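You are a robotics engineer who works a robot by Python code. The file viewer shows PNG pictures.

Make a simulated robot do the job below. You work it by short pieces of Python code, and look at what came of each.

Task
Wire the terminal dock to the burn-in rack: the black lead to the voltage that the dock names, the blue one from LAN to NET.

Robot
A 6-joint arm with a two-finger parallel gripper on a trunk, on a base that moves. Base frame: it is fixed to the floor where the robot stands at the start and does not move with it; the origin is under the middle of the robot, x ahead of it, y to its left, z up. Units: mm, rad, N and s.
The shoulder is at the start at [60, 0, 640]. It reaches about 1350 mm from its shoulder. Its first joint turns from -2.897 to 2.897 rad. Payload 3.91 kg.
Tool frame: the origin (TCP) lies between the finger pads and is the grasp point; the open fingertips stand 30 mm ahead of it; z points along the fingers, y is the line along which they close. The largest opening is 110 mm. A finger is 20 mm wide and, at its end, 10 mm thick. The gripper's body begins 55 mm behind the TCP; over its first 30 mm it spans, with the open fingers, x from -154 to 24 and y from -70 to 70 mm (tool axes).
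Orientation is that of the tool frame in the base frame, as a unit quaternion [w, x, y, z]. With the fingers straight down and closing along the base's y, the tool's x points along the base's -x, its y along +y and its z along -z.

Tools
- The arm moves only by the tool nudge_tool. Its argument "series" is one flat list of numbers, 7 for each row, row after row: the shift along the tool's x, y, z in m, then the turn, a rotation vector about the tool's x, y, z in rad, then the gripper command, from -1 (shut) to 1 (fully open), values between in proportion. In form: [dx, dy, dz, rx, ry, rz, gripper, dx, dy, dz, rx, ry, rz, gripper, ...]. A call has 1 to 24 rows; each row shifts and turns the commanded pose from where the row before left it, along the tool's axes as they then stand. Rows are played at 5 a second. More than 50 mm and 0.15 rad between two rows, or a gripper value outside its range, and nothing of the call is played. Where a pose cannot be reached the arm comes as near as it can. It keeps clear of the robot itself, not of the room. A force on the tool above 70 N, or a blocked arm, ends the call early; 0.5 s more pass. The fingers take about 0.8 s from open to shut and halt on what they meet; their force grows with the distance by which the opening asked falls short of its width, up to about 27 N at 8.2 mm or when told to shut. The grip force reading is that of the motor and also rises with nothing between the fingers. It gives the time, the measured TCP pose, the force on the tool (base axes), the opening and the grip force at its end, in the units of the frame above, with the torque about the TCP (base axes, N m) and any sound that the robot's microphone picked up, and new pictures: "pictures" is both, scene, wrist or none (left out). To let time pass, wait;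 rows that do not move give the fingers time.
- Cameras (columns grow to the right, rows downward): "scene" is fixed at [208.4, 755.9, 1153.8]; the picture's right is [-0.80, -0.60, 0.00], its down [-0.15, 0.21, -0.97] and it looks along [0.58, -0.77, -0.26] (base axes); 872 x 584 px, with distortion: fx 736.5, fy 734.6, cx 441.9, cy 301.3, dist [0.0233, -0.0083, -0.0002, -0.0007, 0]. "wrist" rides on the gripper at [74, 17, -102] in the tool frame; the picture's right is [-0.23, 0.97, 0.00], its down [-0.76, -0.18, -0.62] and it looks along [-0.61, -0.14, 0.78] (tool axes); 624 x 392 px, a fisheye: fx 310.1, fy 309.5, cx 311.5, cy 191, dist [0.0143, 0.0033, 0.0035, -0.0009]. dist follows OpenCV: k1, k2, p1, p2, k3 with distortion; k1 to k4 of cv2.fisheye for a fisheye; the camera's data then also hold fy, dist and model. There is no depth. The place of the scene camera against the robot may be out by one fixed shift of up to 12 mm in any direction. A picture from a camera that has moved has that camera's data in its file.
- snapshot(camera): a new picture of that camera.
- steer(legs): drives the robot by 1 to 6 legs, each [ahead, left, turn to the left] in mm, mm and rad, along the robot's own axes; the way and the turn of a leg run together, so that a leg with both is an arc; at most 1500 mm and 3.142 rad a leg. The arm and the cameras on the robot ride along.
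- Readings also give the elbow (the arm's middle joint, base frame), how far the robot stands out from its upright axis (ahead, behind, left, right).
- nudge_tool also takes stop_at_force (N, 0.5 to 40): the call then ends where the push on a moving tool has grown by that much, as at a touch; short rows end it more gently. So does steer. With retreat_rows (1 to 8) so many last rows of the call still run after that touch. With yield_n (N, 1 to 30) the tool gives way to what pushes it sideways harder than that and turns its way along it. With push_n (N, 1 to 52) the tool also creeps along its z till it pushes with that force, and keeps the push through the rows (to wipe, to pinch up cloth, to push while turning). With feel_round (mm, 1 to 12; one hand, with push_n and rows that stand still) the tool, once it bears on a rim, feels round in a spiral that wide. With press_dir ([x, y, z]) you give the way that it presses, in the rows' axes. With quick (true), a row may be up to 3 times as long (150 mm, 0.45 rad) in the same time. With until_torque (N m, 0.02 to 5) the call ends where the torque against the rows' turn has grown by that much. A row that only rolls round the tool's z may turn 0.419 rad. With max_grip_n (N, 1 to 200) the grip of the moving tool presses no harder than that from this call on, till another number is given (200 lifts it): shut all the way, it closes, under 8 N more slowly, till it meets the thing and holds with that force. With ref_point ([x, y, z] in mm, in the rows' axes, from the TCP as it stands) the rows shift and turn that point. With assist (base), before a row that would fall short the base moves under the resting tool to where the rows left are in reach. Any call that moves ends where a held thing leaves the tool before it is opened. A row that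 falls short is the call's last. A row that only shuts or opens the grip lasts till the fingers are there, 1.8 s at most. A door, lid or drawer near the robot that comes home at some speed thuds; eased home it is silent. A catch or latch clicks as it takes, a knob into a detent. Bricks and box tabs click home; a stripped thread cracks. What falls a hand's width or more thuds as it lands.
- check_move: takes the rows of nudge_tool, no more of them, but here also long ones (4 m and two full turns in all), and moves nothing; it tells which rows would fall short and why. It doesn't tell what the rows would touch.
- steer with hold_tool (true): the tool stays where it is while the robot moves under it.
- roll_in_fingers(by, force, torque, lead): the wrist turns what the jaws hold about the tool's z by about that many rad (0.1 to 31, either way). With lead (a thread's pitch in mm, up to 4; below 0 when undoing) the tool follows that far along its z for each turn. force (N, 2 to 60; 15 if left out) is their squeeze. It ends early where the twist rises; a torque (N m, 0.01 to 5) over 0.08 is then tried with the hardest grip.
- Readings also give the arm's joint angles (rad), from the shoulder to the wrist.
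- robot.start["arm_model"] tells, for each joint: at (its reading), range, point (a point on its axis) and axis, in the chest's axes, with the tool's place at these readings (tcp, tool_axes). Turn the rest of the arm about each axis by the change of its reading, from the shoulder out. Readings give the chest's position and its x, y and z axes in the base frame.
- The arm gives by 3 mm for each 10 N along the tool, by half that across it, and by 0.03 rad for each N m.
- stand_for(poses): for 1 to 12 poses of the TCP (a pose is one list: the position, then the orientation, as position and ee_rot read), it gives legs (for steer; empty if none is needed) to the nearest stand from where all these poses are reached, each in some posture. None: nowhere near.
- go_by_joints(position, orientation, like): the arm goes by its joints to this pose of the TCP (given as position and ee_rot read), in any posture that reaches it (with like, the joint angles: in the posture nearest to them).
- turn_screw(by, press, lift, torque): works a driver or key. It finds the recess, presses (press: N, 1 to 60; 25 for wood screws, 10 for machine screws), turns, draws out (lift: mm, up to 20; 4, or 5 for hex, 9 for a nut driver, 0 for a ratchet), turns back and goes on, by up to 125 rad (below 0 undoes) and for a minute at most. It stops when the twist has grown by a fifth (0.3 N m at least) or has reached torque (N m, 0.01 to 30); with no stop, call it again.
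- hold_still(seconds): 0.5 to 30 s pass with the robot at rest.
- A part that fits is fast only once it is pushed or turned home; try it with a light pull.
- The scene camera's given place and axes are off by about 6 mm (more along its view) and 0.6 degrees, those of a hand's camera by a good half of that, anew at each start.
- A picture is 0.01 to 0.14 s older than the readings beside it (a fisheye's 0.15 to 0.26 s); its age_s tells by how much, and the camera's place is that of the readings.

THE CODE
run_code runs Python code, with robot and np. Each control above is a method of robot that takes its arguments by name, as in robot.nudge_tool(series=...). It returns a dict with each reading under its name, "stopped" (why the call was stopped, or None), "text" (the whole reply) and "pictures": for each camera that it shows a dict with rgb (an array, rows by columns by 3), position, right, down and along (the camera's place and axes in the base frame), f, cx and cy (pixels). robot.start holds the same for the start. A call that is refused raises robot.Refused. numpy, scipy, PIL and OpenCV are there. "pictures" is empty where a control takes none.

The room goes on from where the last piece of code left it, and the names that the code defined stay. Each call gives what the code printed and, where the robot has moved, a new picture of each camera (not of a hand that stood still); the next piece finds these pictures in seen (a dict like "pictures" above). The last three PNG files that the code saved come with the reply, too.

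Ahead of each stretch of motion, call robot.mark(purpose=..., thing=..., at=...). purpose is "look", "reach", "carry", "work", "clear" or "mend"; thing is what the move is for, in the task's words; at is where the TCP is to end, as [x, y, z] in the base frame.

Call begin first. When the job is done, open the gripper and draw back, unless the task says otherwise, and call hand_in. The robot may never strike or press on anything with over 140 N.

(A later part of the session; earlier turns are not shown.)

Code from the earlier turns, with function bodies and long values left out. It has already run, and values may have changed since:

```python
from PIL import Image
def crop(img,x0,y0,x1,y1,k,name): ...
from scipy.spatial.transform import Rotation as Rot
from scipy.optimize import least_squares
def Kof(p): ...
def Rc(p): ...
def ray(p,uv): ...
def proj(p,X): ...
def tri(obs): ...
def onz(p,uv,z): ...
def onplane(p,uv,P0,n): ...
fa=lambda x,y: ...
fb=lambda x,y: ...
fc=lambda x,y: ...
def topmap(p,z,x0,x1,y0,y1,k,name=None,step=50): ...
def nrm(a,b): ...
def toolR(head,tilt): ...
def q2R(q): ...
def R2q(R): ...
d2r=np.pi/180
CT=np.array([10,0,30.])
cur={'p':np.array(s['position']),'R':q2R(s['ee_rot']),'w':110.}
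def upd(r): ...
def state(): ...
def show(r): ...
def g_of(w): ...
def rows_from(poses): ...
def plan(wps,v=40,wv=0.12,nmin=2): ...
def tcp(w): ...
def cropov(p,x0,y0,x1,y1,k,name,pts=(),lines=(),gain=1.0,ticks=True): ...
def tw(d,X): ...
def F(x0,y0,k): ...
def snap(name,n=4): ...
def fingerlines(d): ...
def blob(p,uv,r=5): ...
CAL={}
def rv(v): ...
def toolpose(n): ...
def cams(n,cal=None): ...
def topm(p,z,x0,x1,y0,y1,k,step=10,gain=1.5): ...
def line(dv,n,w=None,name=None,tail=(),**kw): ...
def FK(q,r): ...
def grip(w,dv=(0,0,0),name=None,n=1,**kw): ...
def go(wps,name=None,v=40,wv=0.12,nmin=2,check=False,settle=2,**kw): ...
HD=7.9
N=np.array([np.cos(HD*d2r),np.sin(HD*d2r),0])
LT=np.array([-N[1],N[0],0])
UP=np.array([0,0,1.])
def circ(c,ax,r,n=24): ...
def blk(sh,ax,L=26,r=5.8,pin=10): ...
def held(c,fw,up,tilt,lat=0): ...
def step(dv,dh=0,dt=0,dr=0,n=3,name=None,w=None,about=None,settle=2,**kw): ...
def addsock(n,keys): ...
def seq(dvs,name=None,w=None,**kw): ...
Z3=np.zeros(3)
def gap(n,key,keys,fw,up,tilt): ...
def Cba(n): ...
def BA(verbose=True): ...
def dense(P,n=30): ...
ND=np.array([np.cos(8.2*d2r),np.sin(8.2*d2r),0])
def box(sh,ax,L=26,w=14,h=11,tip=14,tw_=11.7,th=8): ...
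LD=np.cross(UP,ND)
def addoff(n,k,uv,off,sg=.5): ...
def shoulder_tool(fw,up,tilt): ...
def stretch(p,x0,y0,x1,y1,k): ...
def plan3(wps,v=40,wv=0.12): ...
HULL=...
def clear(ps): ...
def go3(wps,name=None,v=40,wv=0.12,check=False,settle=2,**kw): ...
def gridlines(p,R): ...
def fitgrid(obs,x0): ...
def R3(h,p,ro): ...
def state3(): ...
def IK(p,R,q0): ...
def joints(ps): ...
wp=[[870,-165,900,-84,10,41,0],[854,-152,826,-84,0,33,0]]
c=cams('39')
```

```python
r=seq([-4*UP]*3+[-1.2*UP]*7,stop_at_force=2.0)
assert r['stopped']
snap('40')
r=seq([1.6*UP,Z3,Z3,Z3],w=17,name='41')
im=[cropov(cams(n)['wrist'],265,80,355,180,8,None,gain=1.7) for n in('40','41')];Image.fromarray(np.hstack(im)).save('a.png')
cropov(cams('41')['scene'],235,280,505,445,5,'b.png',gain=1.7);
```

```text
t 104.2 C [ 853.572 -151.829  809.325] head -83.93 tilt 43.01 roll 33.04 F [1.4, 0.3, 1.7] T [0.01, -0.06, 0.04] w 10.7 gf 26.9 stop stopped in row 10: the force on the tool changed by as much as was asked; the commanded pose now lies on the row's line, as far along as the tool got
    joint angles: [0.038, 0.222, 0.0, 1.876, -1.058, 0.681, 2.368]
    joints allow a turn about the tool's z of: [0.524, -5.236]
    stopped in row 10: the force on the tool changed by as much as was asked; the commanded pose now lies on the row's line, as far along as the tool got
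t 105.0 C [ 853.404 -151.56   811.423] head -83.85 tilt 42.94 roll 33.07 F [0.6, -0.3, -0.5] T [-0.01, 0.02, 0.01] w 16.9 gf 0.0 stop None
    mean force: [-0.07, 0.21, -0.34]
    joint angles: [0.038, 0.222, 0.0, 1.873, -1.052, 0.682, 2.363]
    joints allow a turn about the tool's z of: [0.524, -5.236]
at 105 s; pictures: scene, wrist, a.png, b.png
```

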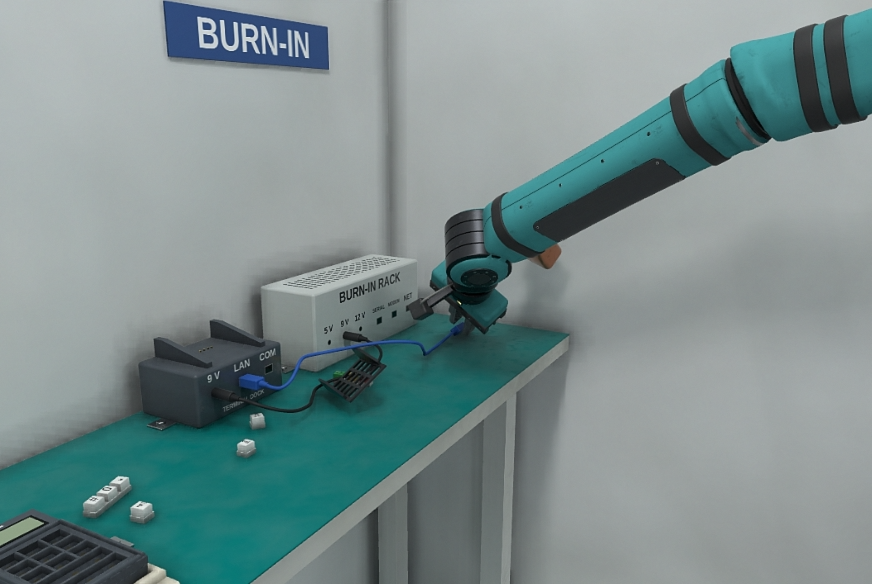

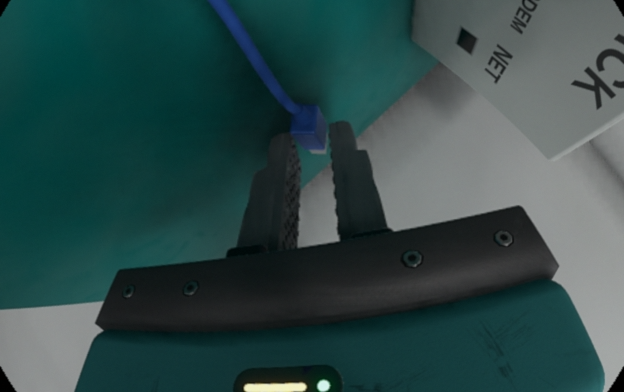

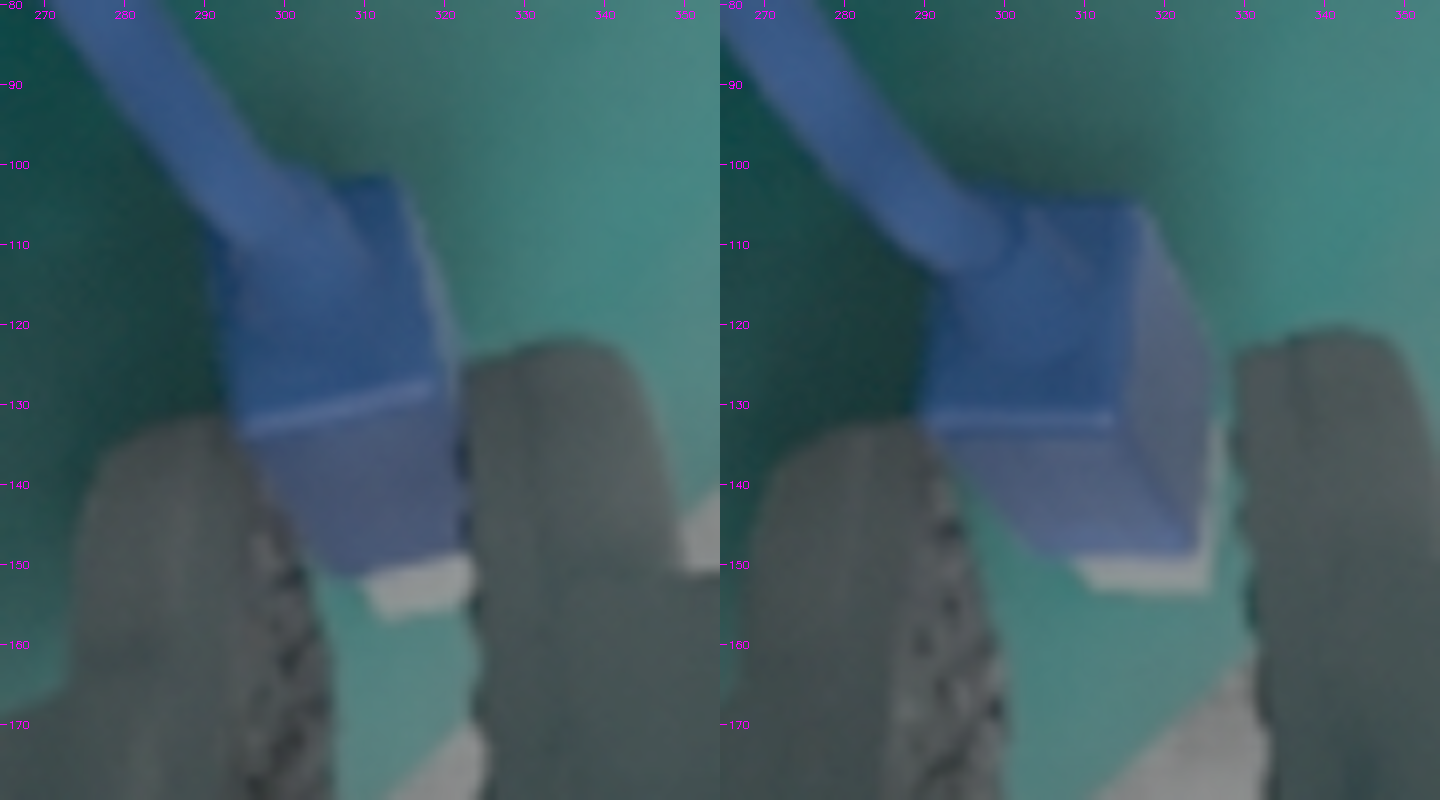

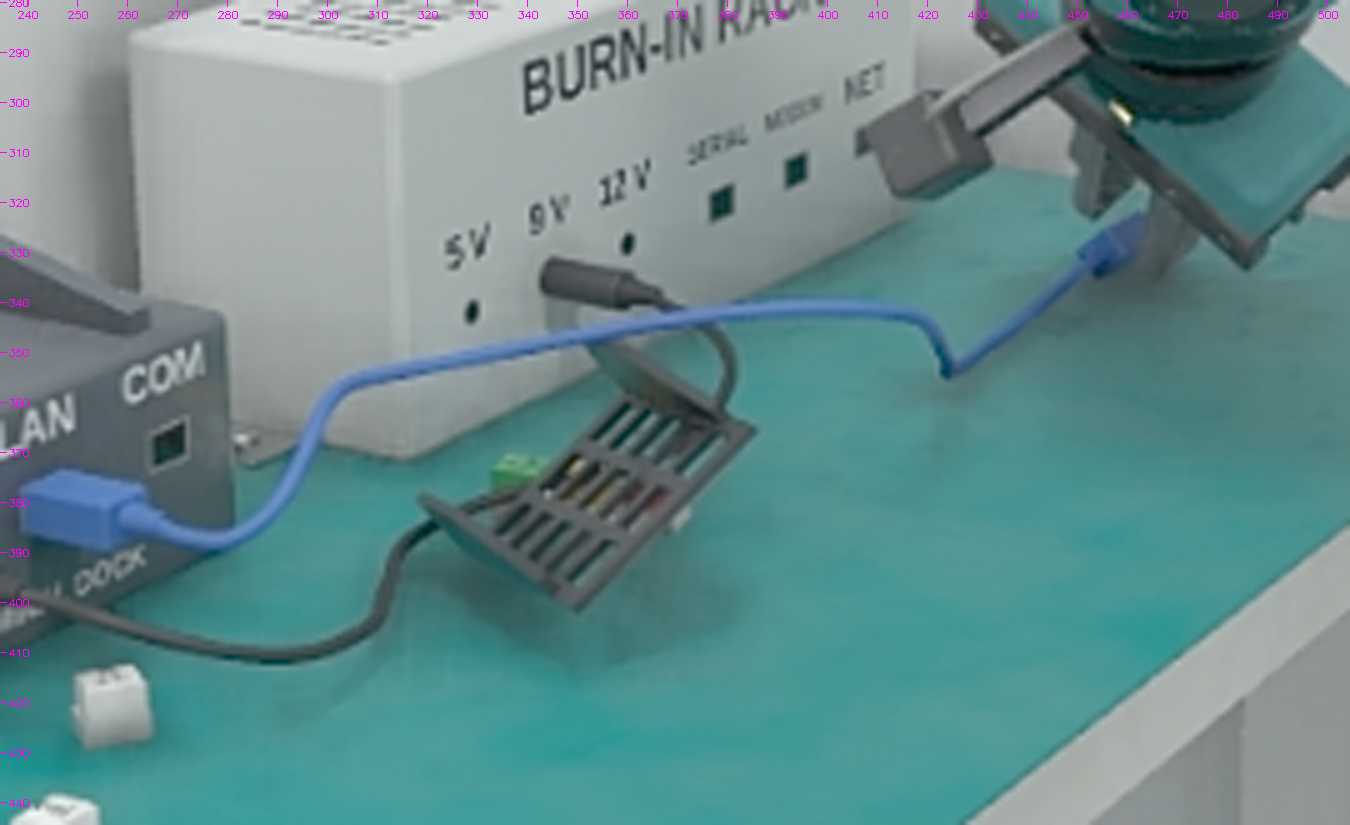

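```python
hd=-84;f=np.array([np.cos(hd*d2r),np.sin(hd*d2r),0]);l=np.cross(UP,f);C=state3()[:3]
wp=[[*(C-4.5*l-2*f+0.3*UP),-84,0,17,24],[*(C-7.6*l-4.5*f-5*UP),-84,0,0,32]]
go3(wp,check=True,v=10,wv=0.08)
r=go3(wp,'42',v=10,wv=0.08)
c=cams('42');a,ax=held(c,20,0,38)
cropov(c['wrist'],240,70,380,190,8,'a.png',gain=1.6,lines=box(a,ax))
cropov(c['scene'],235,280,505,445,5,'b.png',gain=1.7);
```

```text
hull: above bench 24, to side wall 20, to back wall 119
12 every row is in reach
t 107.9 C [ 845.888 -147.026  806.544] head -83.74 tilt 38.22 roll 0.23 F [0.1, 0.2, 0.6] T [0.0, 0.04, -0.02] w 31.6 gf 0.0 stop None
    mean force: [0.03, -0.02, 0.14]
    joint angles: [0.014, 0.351, 0.0, 1.637, -0.73, 1.169, 1.758]
    joints allow a turn about the tool's z of: [1.222, -4.712]
  state [ 845.888 -147.026  806.544  -83.741    0.217    0.234   32.   ]
at 108 s; pictures: scene, wrist, a.png, b.png
```

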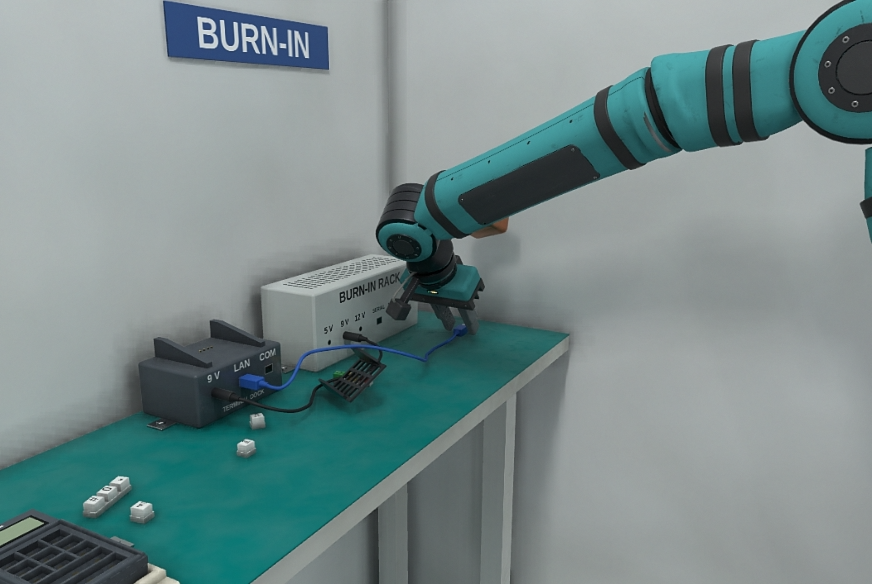

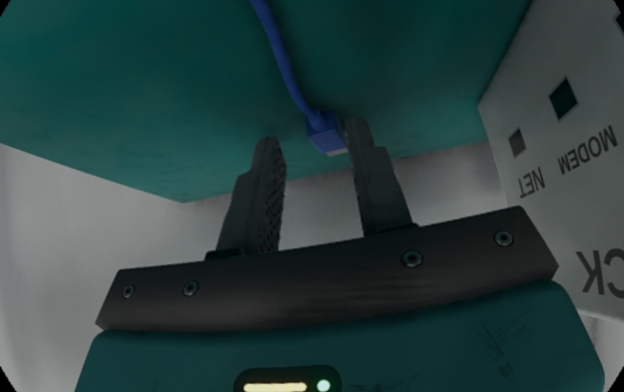

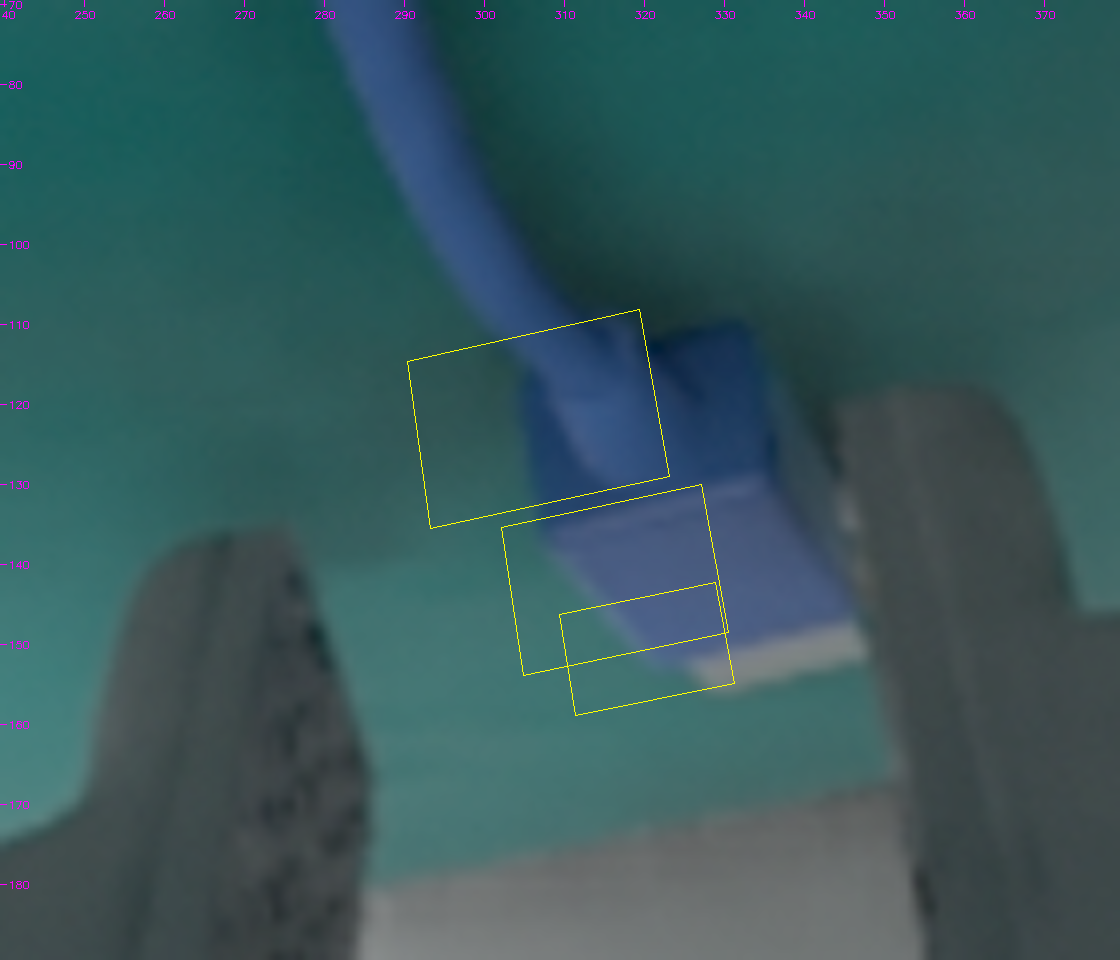

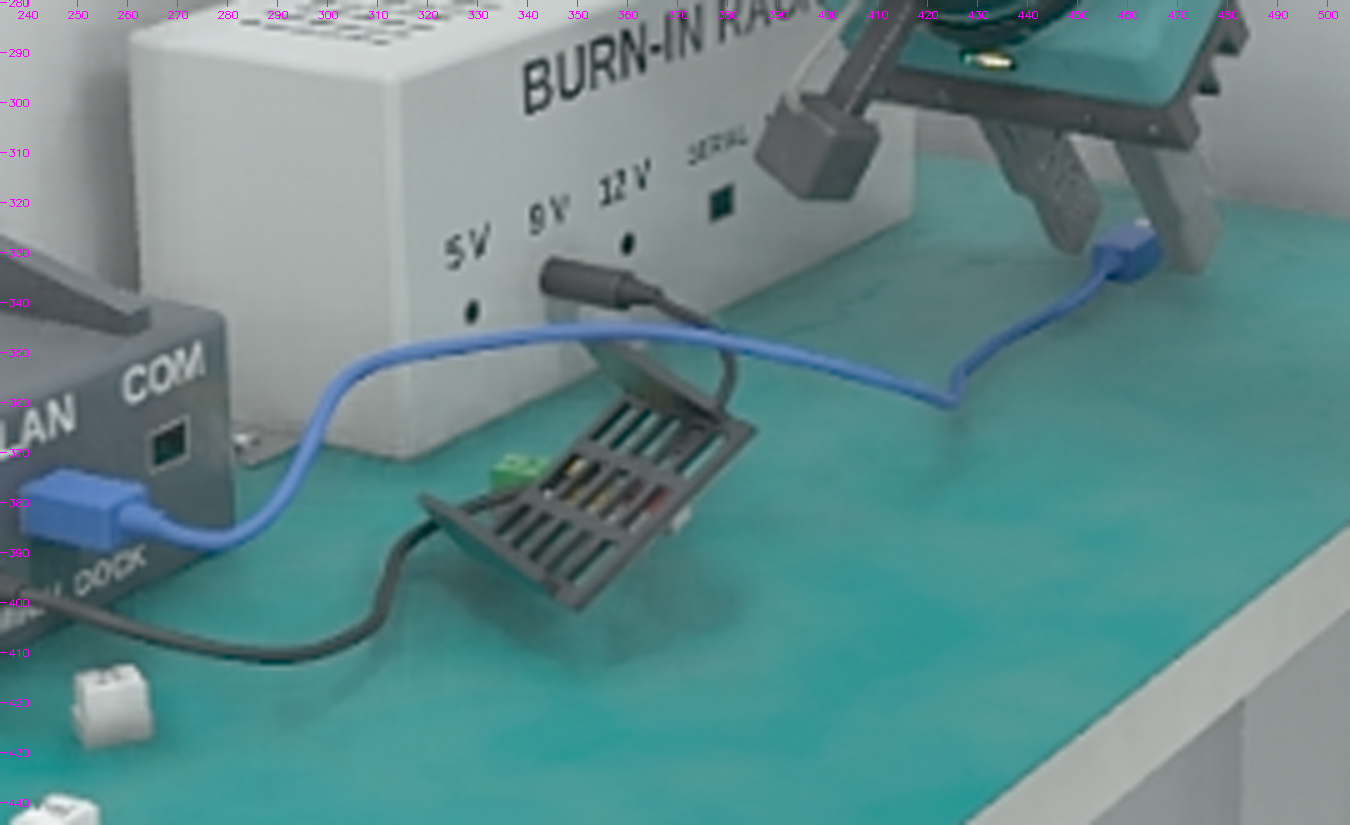

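```python
y2=F(240,70,8);C=Cba('42');print(C)
P=[onz(c['wrist'],y2(*u),z) for u,z in(((519,368),799.8),((754,318),799.8),((541,541),810.8),((785,482),810.8),((652,674),810.8),((862,624),810.8))]
for p in P: print(p,(p-C)@f,(p-C)@l)
sh=(P[4]+P[5])/2;re=(P[2]+P[3])/2;hB=np.arctan2(*(sh-re)[[1,0]])/d2r;print(hB,np.linalg.norm(sh-re))
fB=np.array([np.cos(hB*d2r),np.sin(hB*d2r),0]);sh[2]=805.3
cropov(c['wrist'],270,90,370,170,12,'a.png',gain=1.7,lines=box(sh,fB,tip=13))
cropov(c['scene'],430,305,490,350,18,'b.png',gain=1.5,lines=box(sh,fB,tip=13)+fingerlines(c));
G=sh-21*fB;G[2]=800.6;Rg=R3(hB,0,0);pg=G-Rg@CT;clear([(pg,Rg,0)]);H=pg+HULL@Rg.T;print('to rack face',((CAL['P']['NET']-H)@N).min())
```

```text
[ 846.206 -147.21   806.158]
[ 844.914 -146.967  799.8  ] -0.3767329546095878 -1.259715171256119
[ 859.39  -145.484  799.8  ] -0.3385120618048024 13.292535127288511
[ 844.539 -148.463  810.8  ] 1.071410837168874 -1.7889807174467418
[ 859.29  -145.709  810.8  ] -0.12540667609416112 13.169577894960662
[ 849.944 -174.375  810.8  ] 27.406076587371576 0.8780316795394781
[ 864.662 -171.235  810.8  ] 25.822118899146563 15.843532235309342
-78.16709701573207 26.277145276264253
hull: above bench 48, to side wall 16, to back wall 118
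to rack face 15.82158686618856
at 108 s; pictures: a.png, b.png
```

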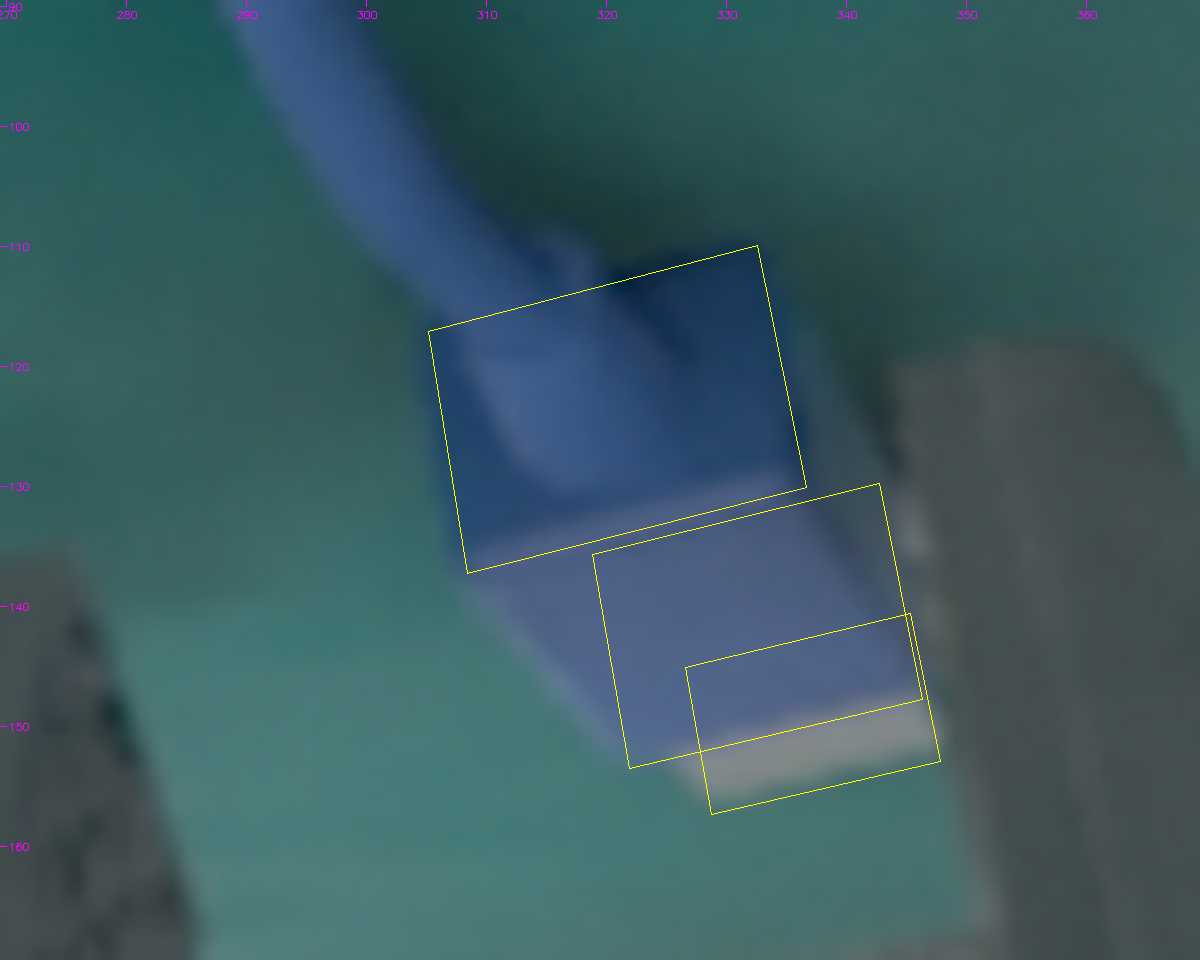

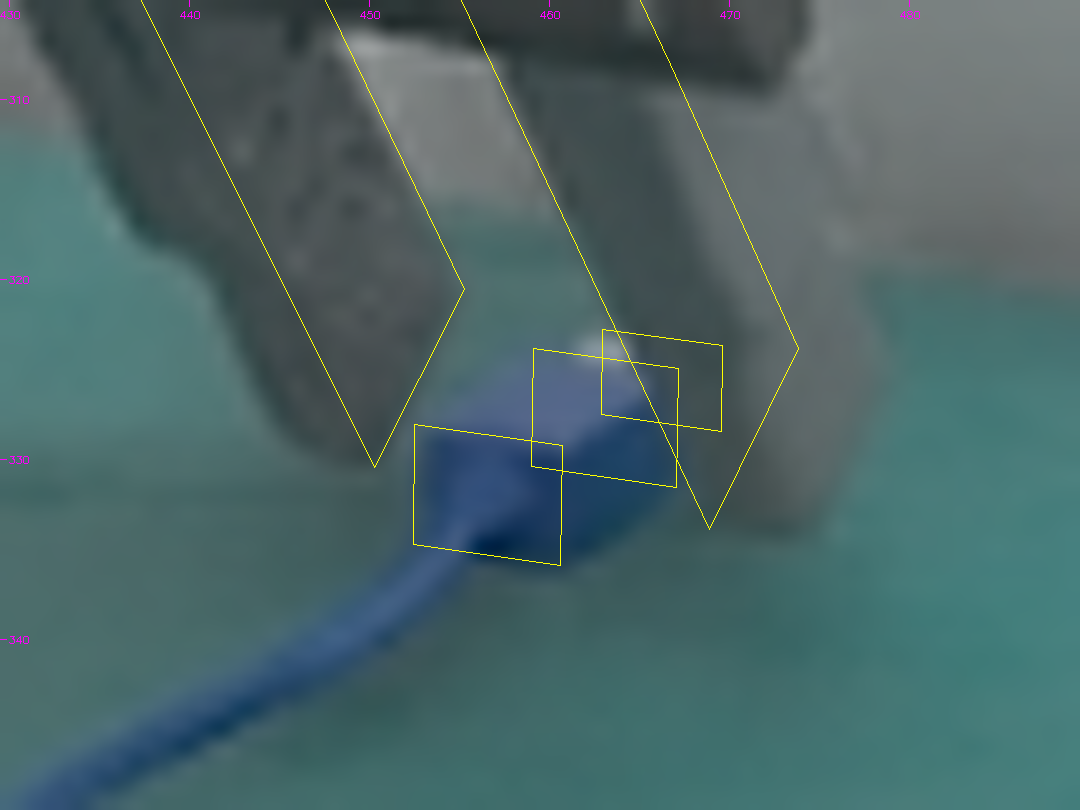

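```python
robot.mark(purpose='reach',thing='blue lead, free plug',at=[float(x) for x in pg])
dv=G-C;dv[2]=-5.0
r=step(dv,dh=hB-state()[1],dt=-0.1,dr=-0.2,n=3,w=26,name='43',stop_at_force=4)
c=cams('43');a,ax=held(c,20.5,5,38)
im1=cropov(c['wrist'],270,100,355,185,8,None,gain=1.7,lines=box(a,ax,tip=13))
r=grip(0,n=2,name='44')
c=cams('44');a,ax=held(c,20.5,5,38)
Image.fromarray(np.hstack([im1,cropov(c['wrist'],270,100,355,185,8,None,gain=1.7,lines=box(a,ax,tip=13))])).save('a.png')
Image.fromarray(np.hstack([cropov(cams(n)['wrist'],280,110,345,180,10,None,gain=1.7) for n in('22','44')])).save('b.png')
```

```text
t 109.0 C [ 852.683 -152.616  802.343] head -78.74 tilt 38.21 roll -0.21 F [0.5, -0.1, -0.7] T [0.03, 0.01, 0.0] w 25.6 gf 0.1 stop None
    mean force: [0.55, 0.08, -0.04]
    joint angles: [0.023, 0.346, 0.0, 1.655, -0.744, 1.103, 1.684]
    joints allow a turn about the tool's z of: [1.222, -4.538]
t 110.4 C [ 853.225 -152.769  802.429] head -78.56 tilt 38.14 roll -0.18 F [-0.6, -0.1, 0.3] T [-0.01, 0.01, -0.01] w 14.0 gf 26.9 stop None
    mean force: [-0.11, -0.1, -0.23]
    joint angles: [0.023, 0.346, 0.0, 1.653, -0.742, 1.105, 1.682]
    joints allow a turn about the tool's z of: [1.222, -4.538]
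at 110 s; pictures: scene, wrist, a.png, b.png
```

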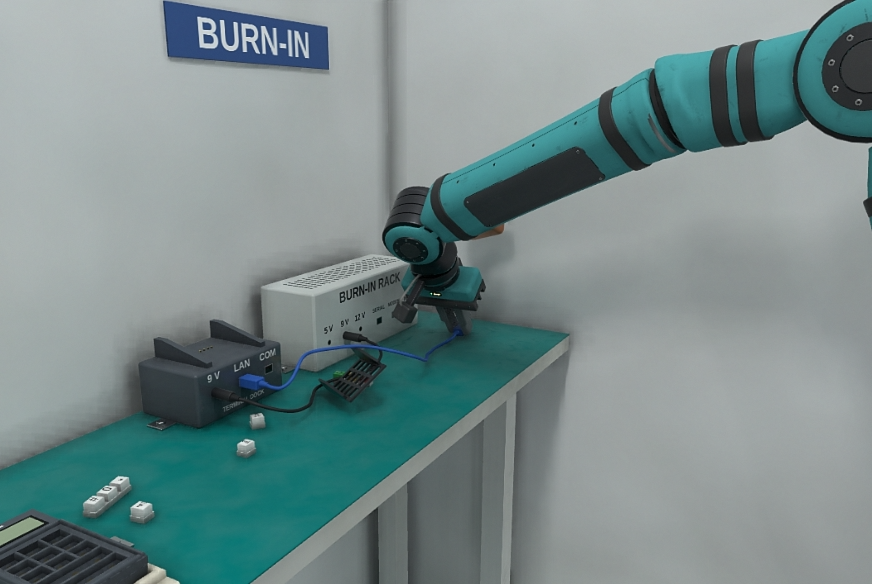

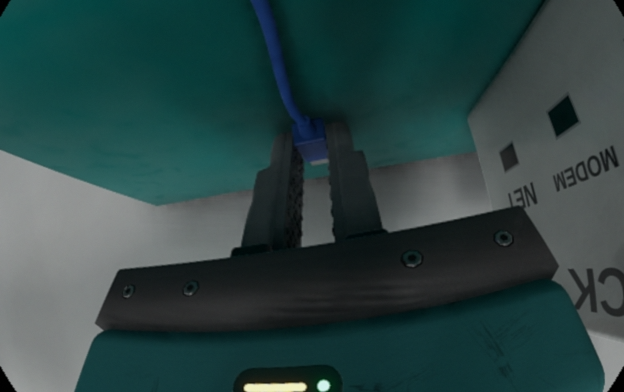

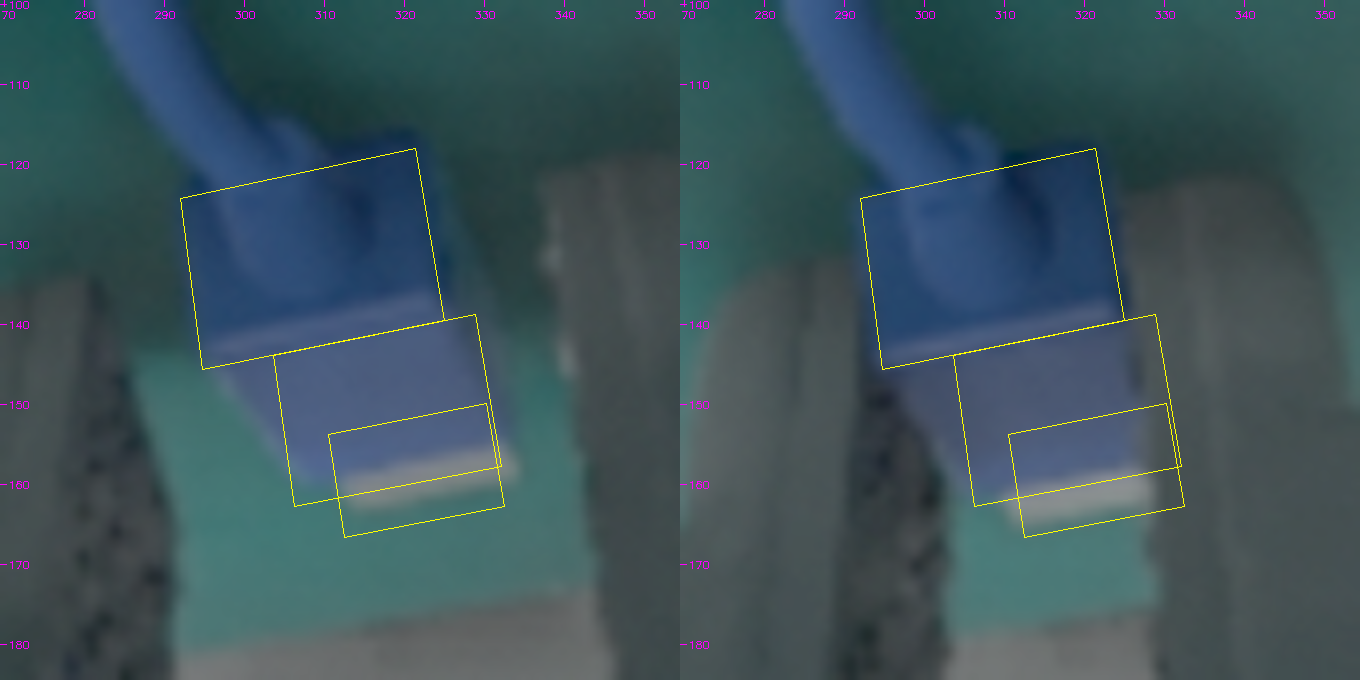

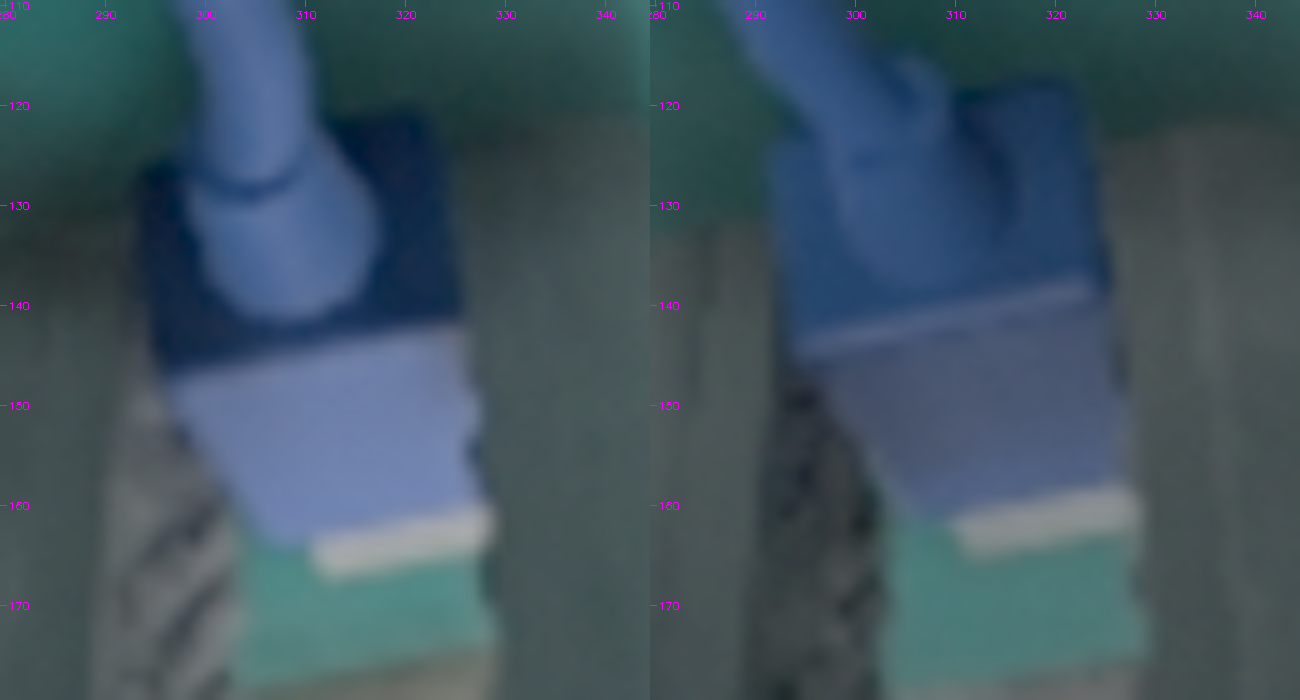

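```python
PN=CAL['P']['NET'];pre=PN-48*N+[0,0,-3]
wp=[[851,-141,828,-72,0,0,0],[858,-135,848,-35,0,0,0],[*pre,HD,0.1,0,0]]
go3(wp,check=True,v=18,wv=0.11);H=np.array([p+HULL@R.T for p,R,w in plan3(wp,18,.11)]);H=H[H[...,2]<920];print('to rack face',((PN-H)@N).min())
robot.mark(purpose='carry',thing='blue lead, plug for the rack NET socket',at=tcp(list(PN-19*N-4.7*UP)+[HD,38]))
r=go3(wp,'45',v=18,wv=0.11)
c=cams('45');a,ax=held(c,19,4.65,38.1,.3);socks=[CAL['P'][k] for k in('r5','r9','r12','ser','mod','NET','d9','LAN','COM')]
cropov(c['wrist'],240,70,480,230,6,'a.png',gain=1.7,pts=socks)
cropov(c['scene'],235,270,505,435,5,'b.png',gain=1.6,lines=box(a,ax,tip=13));
```

```text
hull: above bench 55, to side wall 17, to back wall 73
19 every row is in reach
to rack face 15.978274382070818
t 114.3 C [ 884.502 -132.645  830.312] head 7.73 tilt 38.05 roll 0.25 F [0.7, 0.2, 0.0] T [-0.02, 0.02, 0.03] w 14.0 gf 26.9 stop None
    mean force: [-0.26, 0.1, -0.01]
    joint angles: [0.218, 0.236, 0.0, 1.754, 0.417, 0.555, -0.639]
    joints allow a turn about the tool's z of: [3.665, -2.269]
  state [ 884.502 -132.645  830.312    7.729    0.049    0.247    0.   ]
at 114 s; pictures: scene, wrist, a.png, b.png
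```

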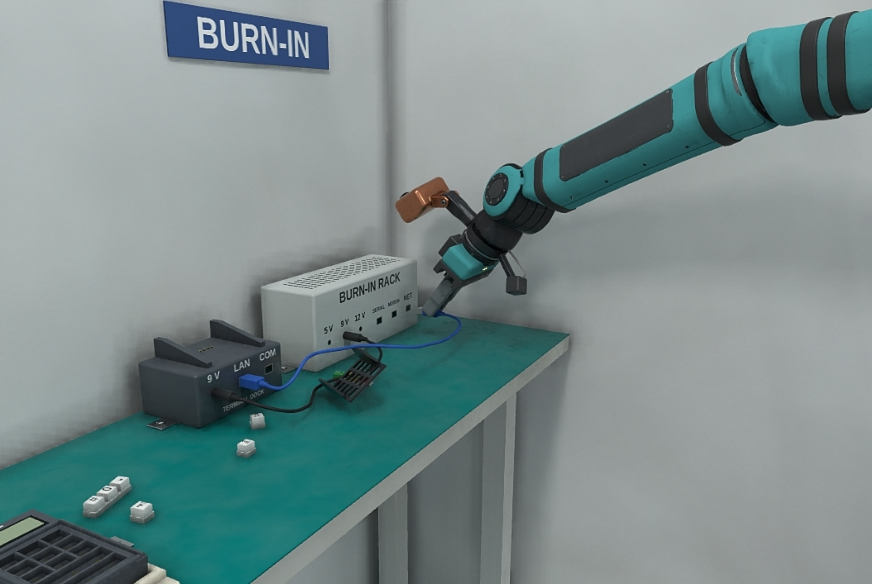

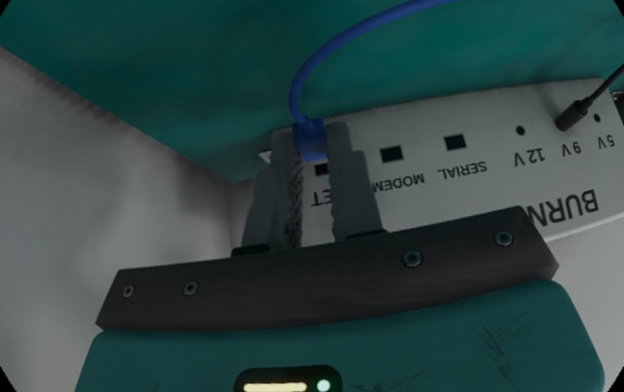

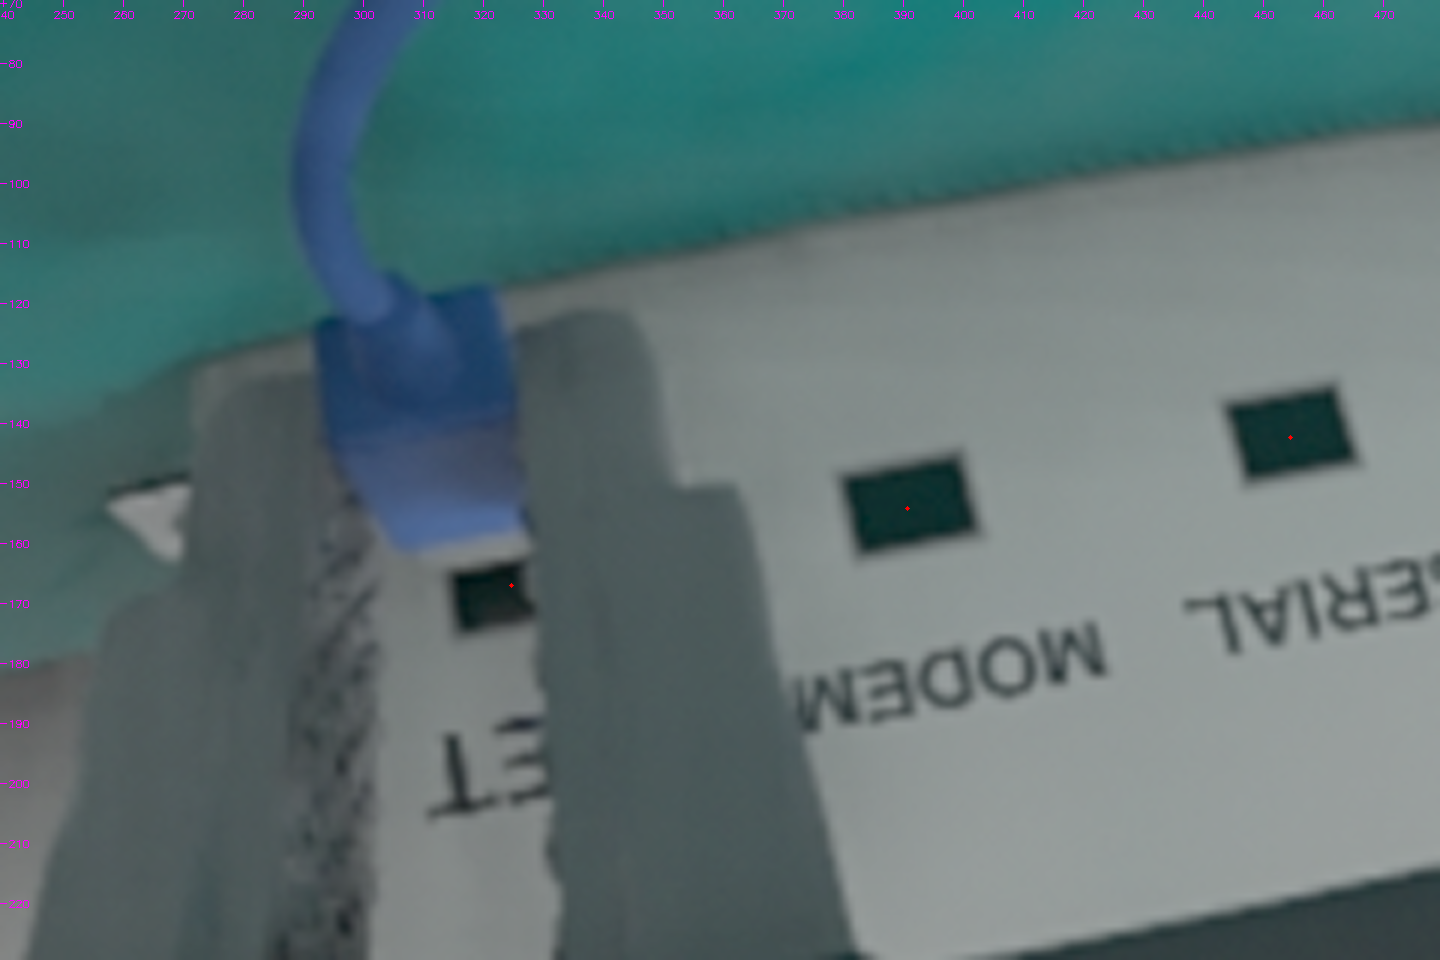

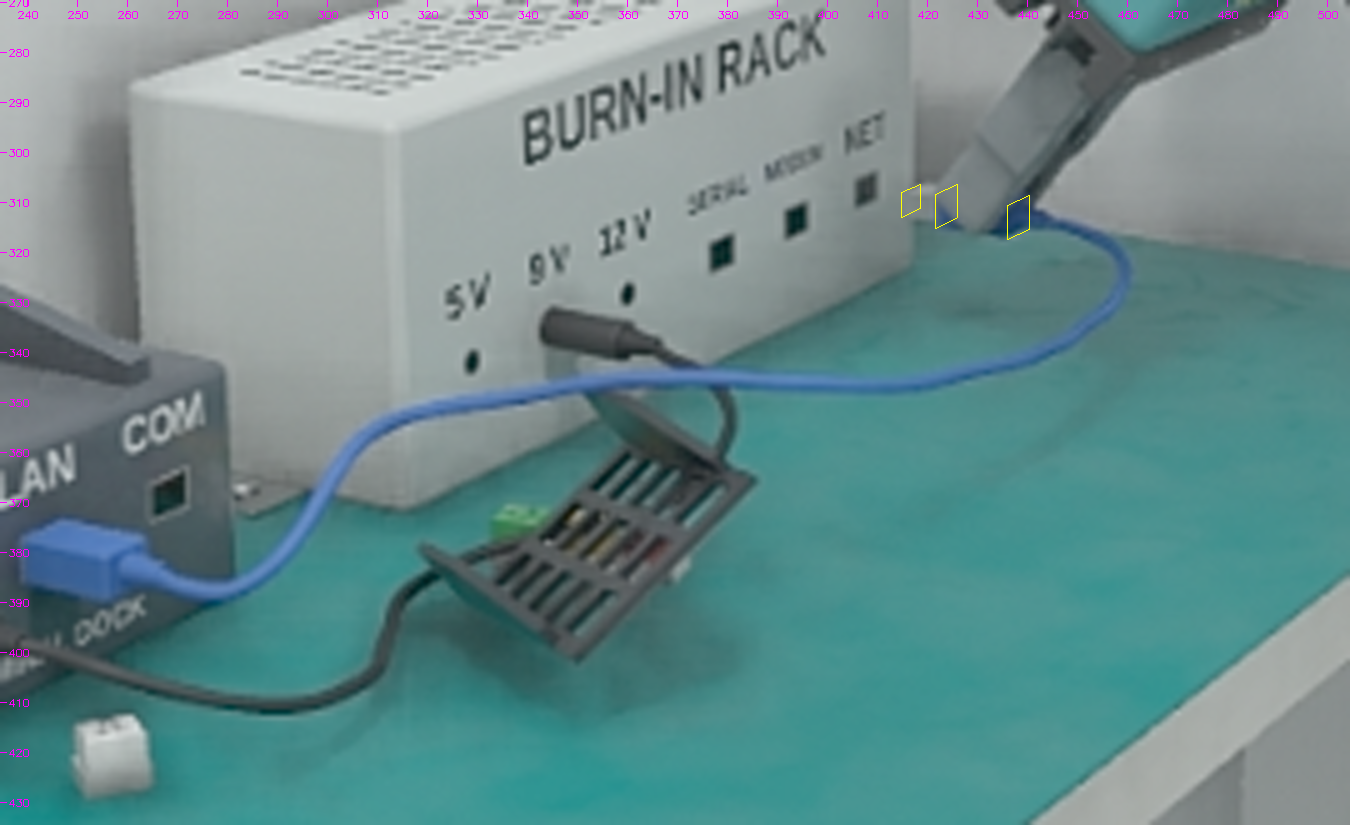

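```python
z1=F(240,70,6)
addsock('45',['mod','ser','r12']);addoff('45','NET',z1(453,637),-6.4*LT+4.5*UP,.5);BA(False)
c_=cams('26');a_,_=held(c_,19,6,38,.35);dd=CAL['P']['LAN']-a_;print('LAN home check',dd@ND,dd@LD,dd[2])
c=cams('45');a,ax=held(c,19,4.65,38.1,.3);dd=CAL['P']['NET']-a;print(dd@N,dd@LT,dd[2],ax,'roll',np.arcsin(c['R'][2,1])/d2r)
r=step(dd-17*N,dh=HD-np.arctan2(ax[1],ax[0])/d2r,dt=-ax[2]/d2r+0.15,dr=-np.arcsin(c['R'][2,1])/d2r,about=shoulder_tool(19,4.65,38),n=4,name='46')
addsock('46',['mod','ser','r12']);BA(False)
c=cams('46');a,ax=held(c,19,4.65,38.1,.3);dd=CAL['P']['NET']-a;print(dd@N,dd@LT,dd[2],ax,'roll',np.arcsin(c['R'][2,1])/d2r)
Image.fromarray(np.hstack([cropov(cams(n)['wrist'],285,125,345,185,11,None,gain=1.8) for n in('24','46')])).save('a.png')
cropov(c['scene'],390,285,450,325,20,'b.png',gain=1.5,lines=box(a,ax,tip=13));
```

```text
mod [ 0.205 -0.53 ]; ser [ 0.062 -0.662]; r12 [ 0.435 -0.8  ]; 
NET [-0.806 -0.103]
cost 28.7 scene [ 6.085 -0.943 -6.805 -0.007  0.006 -0.004] wrist [ 1.882 -0.145 -1.192  0.002 -0.003  0.006] f [ 0.857 -0.419]
LAN home check 0.5315853947323826 -0.09839590188824525 -0.24235864776028393
30.561757829489334 -1.2950196147800381 0.27675442276108697 [ 0.991  0.132 -0.002] roll 0.2697201476455416
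t 115.6 C [ 898.86  -132.865  831.727] head 8.19 tilt 38.13 roll -0.16 F [0.8, -0.7, 0.6] T [-0.01, 0.03, -0.01] w 14.0 gf 27.0 stop None
    mean force: [0.26, -0.16, -0.09]
    joint angles: [0.213, 0.255, 0.0, 1.726, 0.41, 0.559, -0.639]
    joints allow a turn about the tool's z of: [3.665, -2.269]
mod [-0.168  0.105]; ser [-0.19   0.026]; r12 [-0.295 -0.036]; 
cost 28.8 scene [ 6.05  -0.928 -6.81  -0.007  0.006 -0.004] wrist [ 1.885 -0.152 -1.192  0.002 -0.003  0.006] f [ 0.857 -0.417]
17.98121585424144 -0.6731720161761585 -0.764821171478161 [0.99  0.142 0.001] roll -0.1860083568462728
at 116 s; pictures: scene, wrist, a.png, b.png
```

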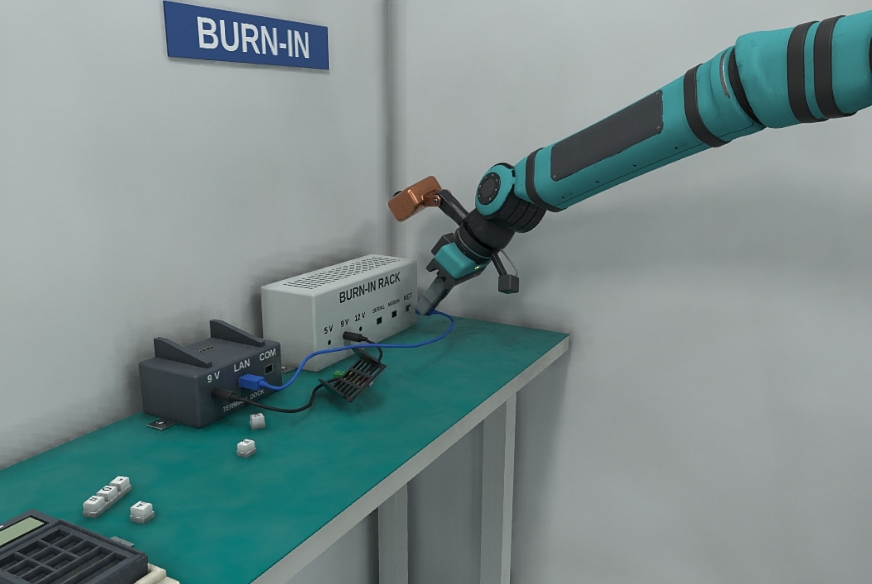

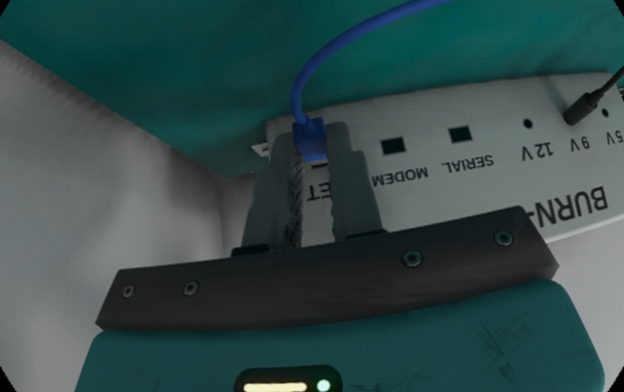

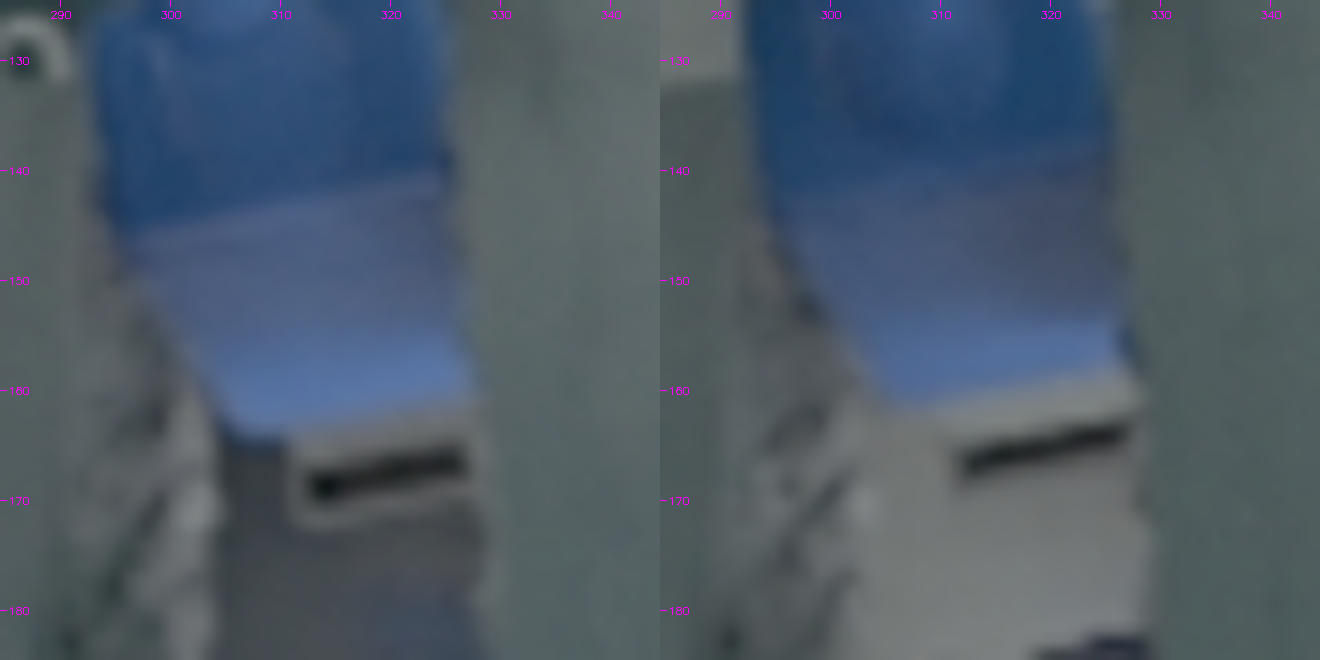

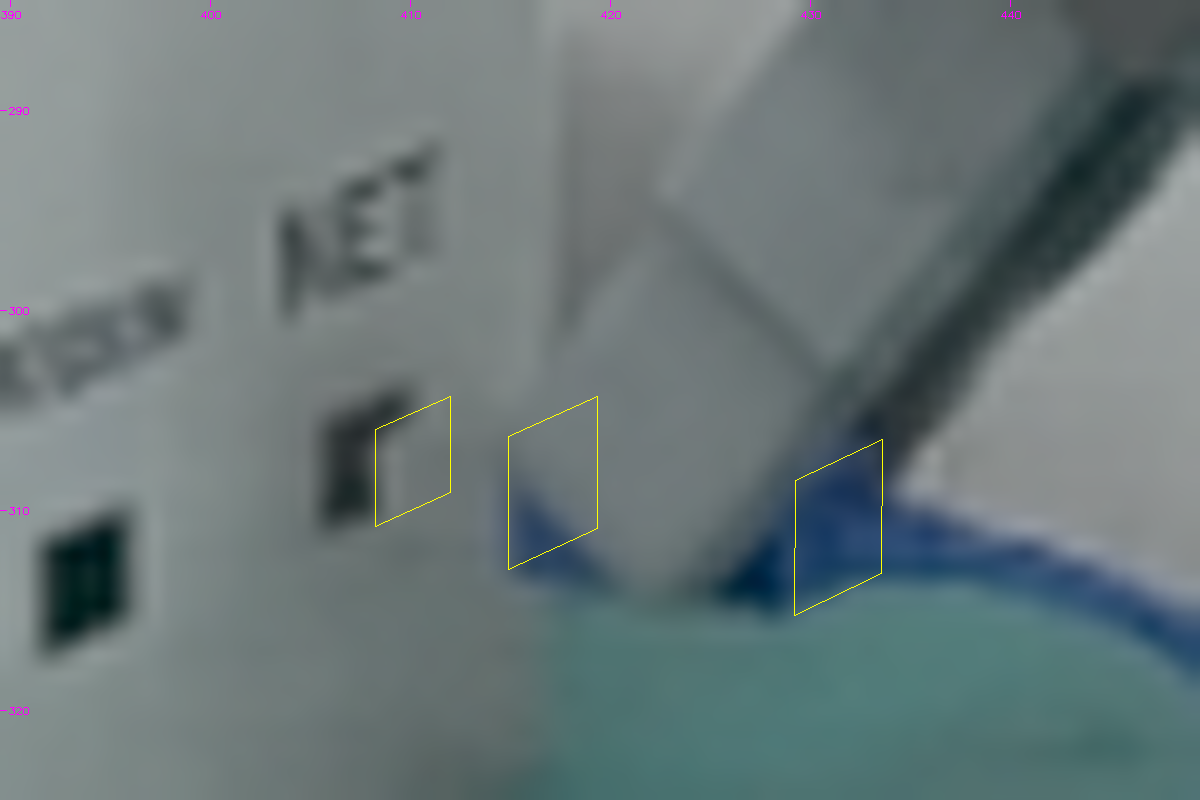

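```python
robot.mark(purpose='work',thing='blue lead into the rack NET socket',at=tcp(list(PN-19*N-4.7*UP)+[HD,38]))
r=seq([1.7*N-0.5*LT-0.55*UP]+[1.7*N]*5,stop_at_force=8)
if not r['stopped']:
    r=seq([10.5/7*N]*7+[Z3]*3,stop_at_force=20)
snap('47');addsock('47',['mod','ser','r12']);BA(False)
c=cams('47');a,ax=held(c,19,4.65,38.1,.3);dd=CAL['P']['NET']-a;print(dd@N,dd@LT,dd[2])
cropov(c['wrist'],240,70,480,230,6,'a.png',gain=1.7);
```

```text
t 117.3 C [ 906.504 -131.469  830.507] head 8.20 tilt 38.02 roll -0.16 F [-4.7, 0.0, 0.8] T [0.04, 0.1, 0.07] w 14.0 gf 26.8 stop None
    joint angles: [0.209, 0.271, 0.0, 1.705, 0.405, 0.567, -0.63]
    joints allow a turn about the tool's z of: [3.665, -2.269]
t 119.5 C [ 915.862 -130.553  830.963] head 8.27 tilt 37.78 roll 0.08 F [-11.1, 0.3, 2.3] T [-0.01, 0.22, 0.02] w 14.0 gf 27.1 stop None
    mean force: [-10.94, -0.34, 1.34]
    joint angles: [0.204, 0.284, 0.0, 1.684, 0.391, 0.576, -0.613]
    joints allow a turn about the tool's z of: [3.491, -2.269]
    heard: snap
mod [1.209 0.028]; ser [1.002 0.054]; r12 [0.748 0.127]; 
cost 29.1 scene [ 6.136 -1.029 -6.801 -0.007  0.006 -0.004] wrist [ 1.886 -0.154 -1.205  0.002 -0.003  0.006] f [ 0.857 -0.422]
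-0.39685090920978255 -0.3602158877452673 0.0644816304500182
at 120 s; pictures: scene, wrist, a.png
```

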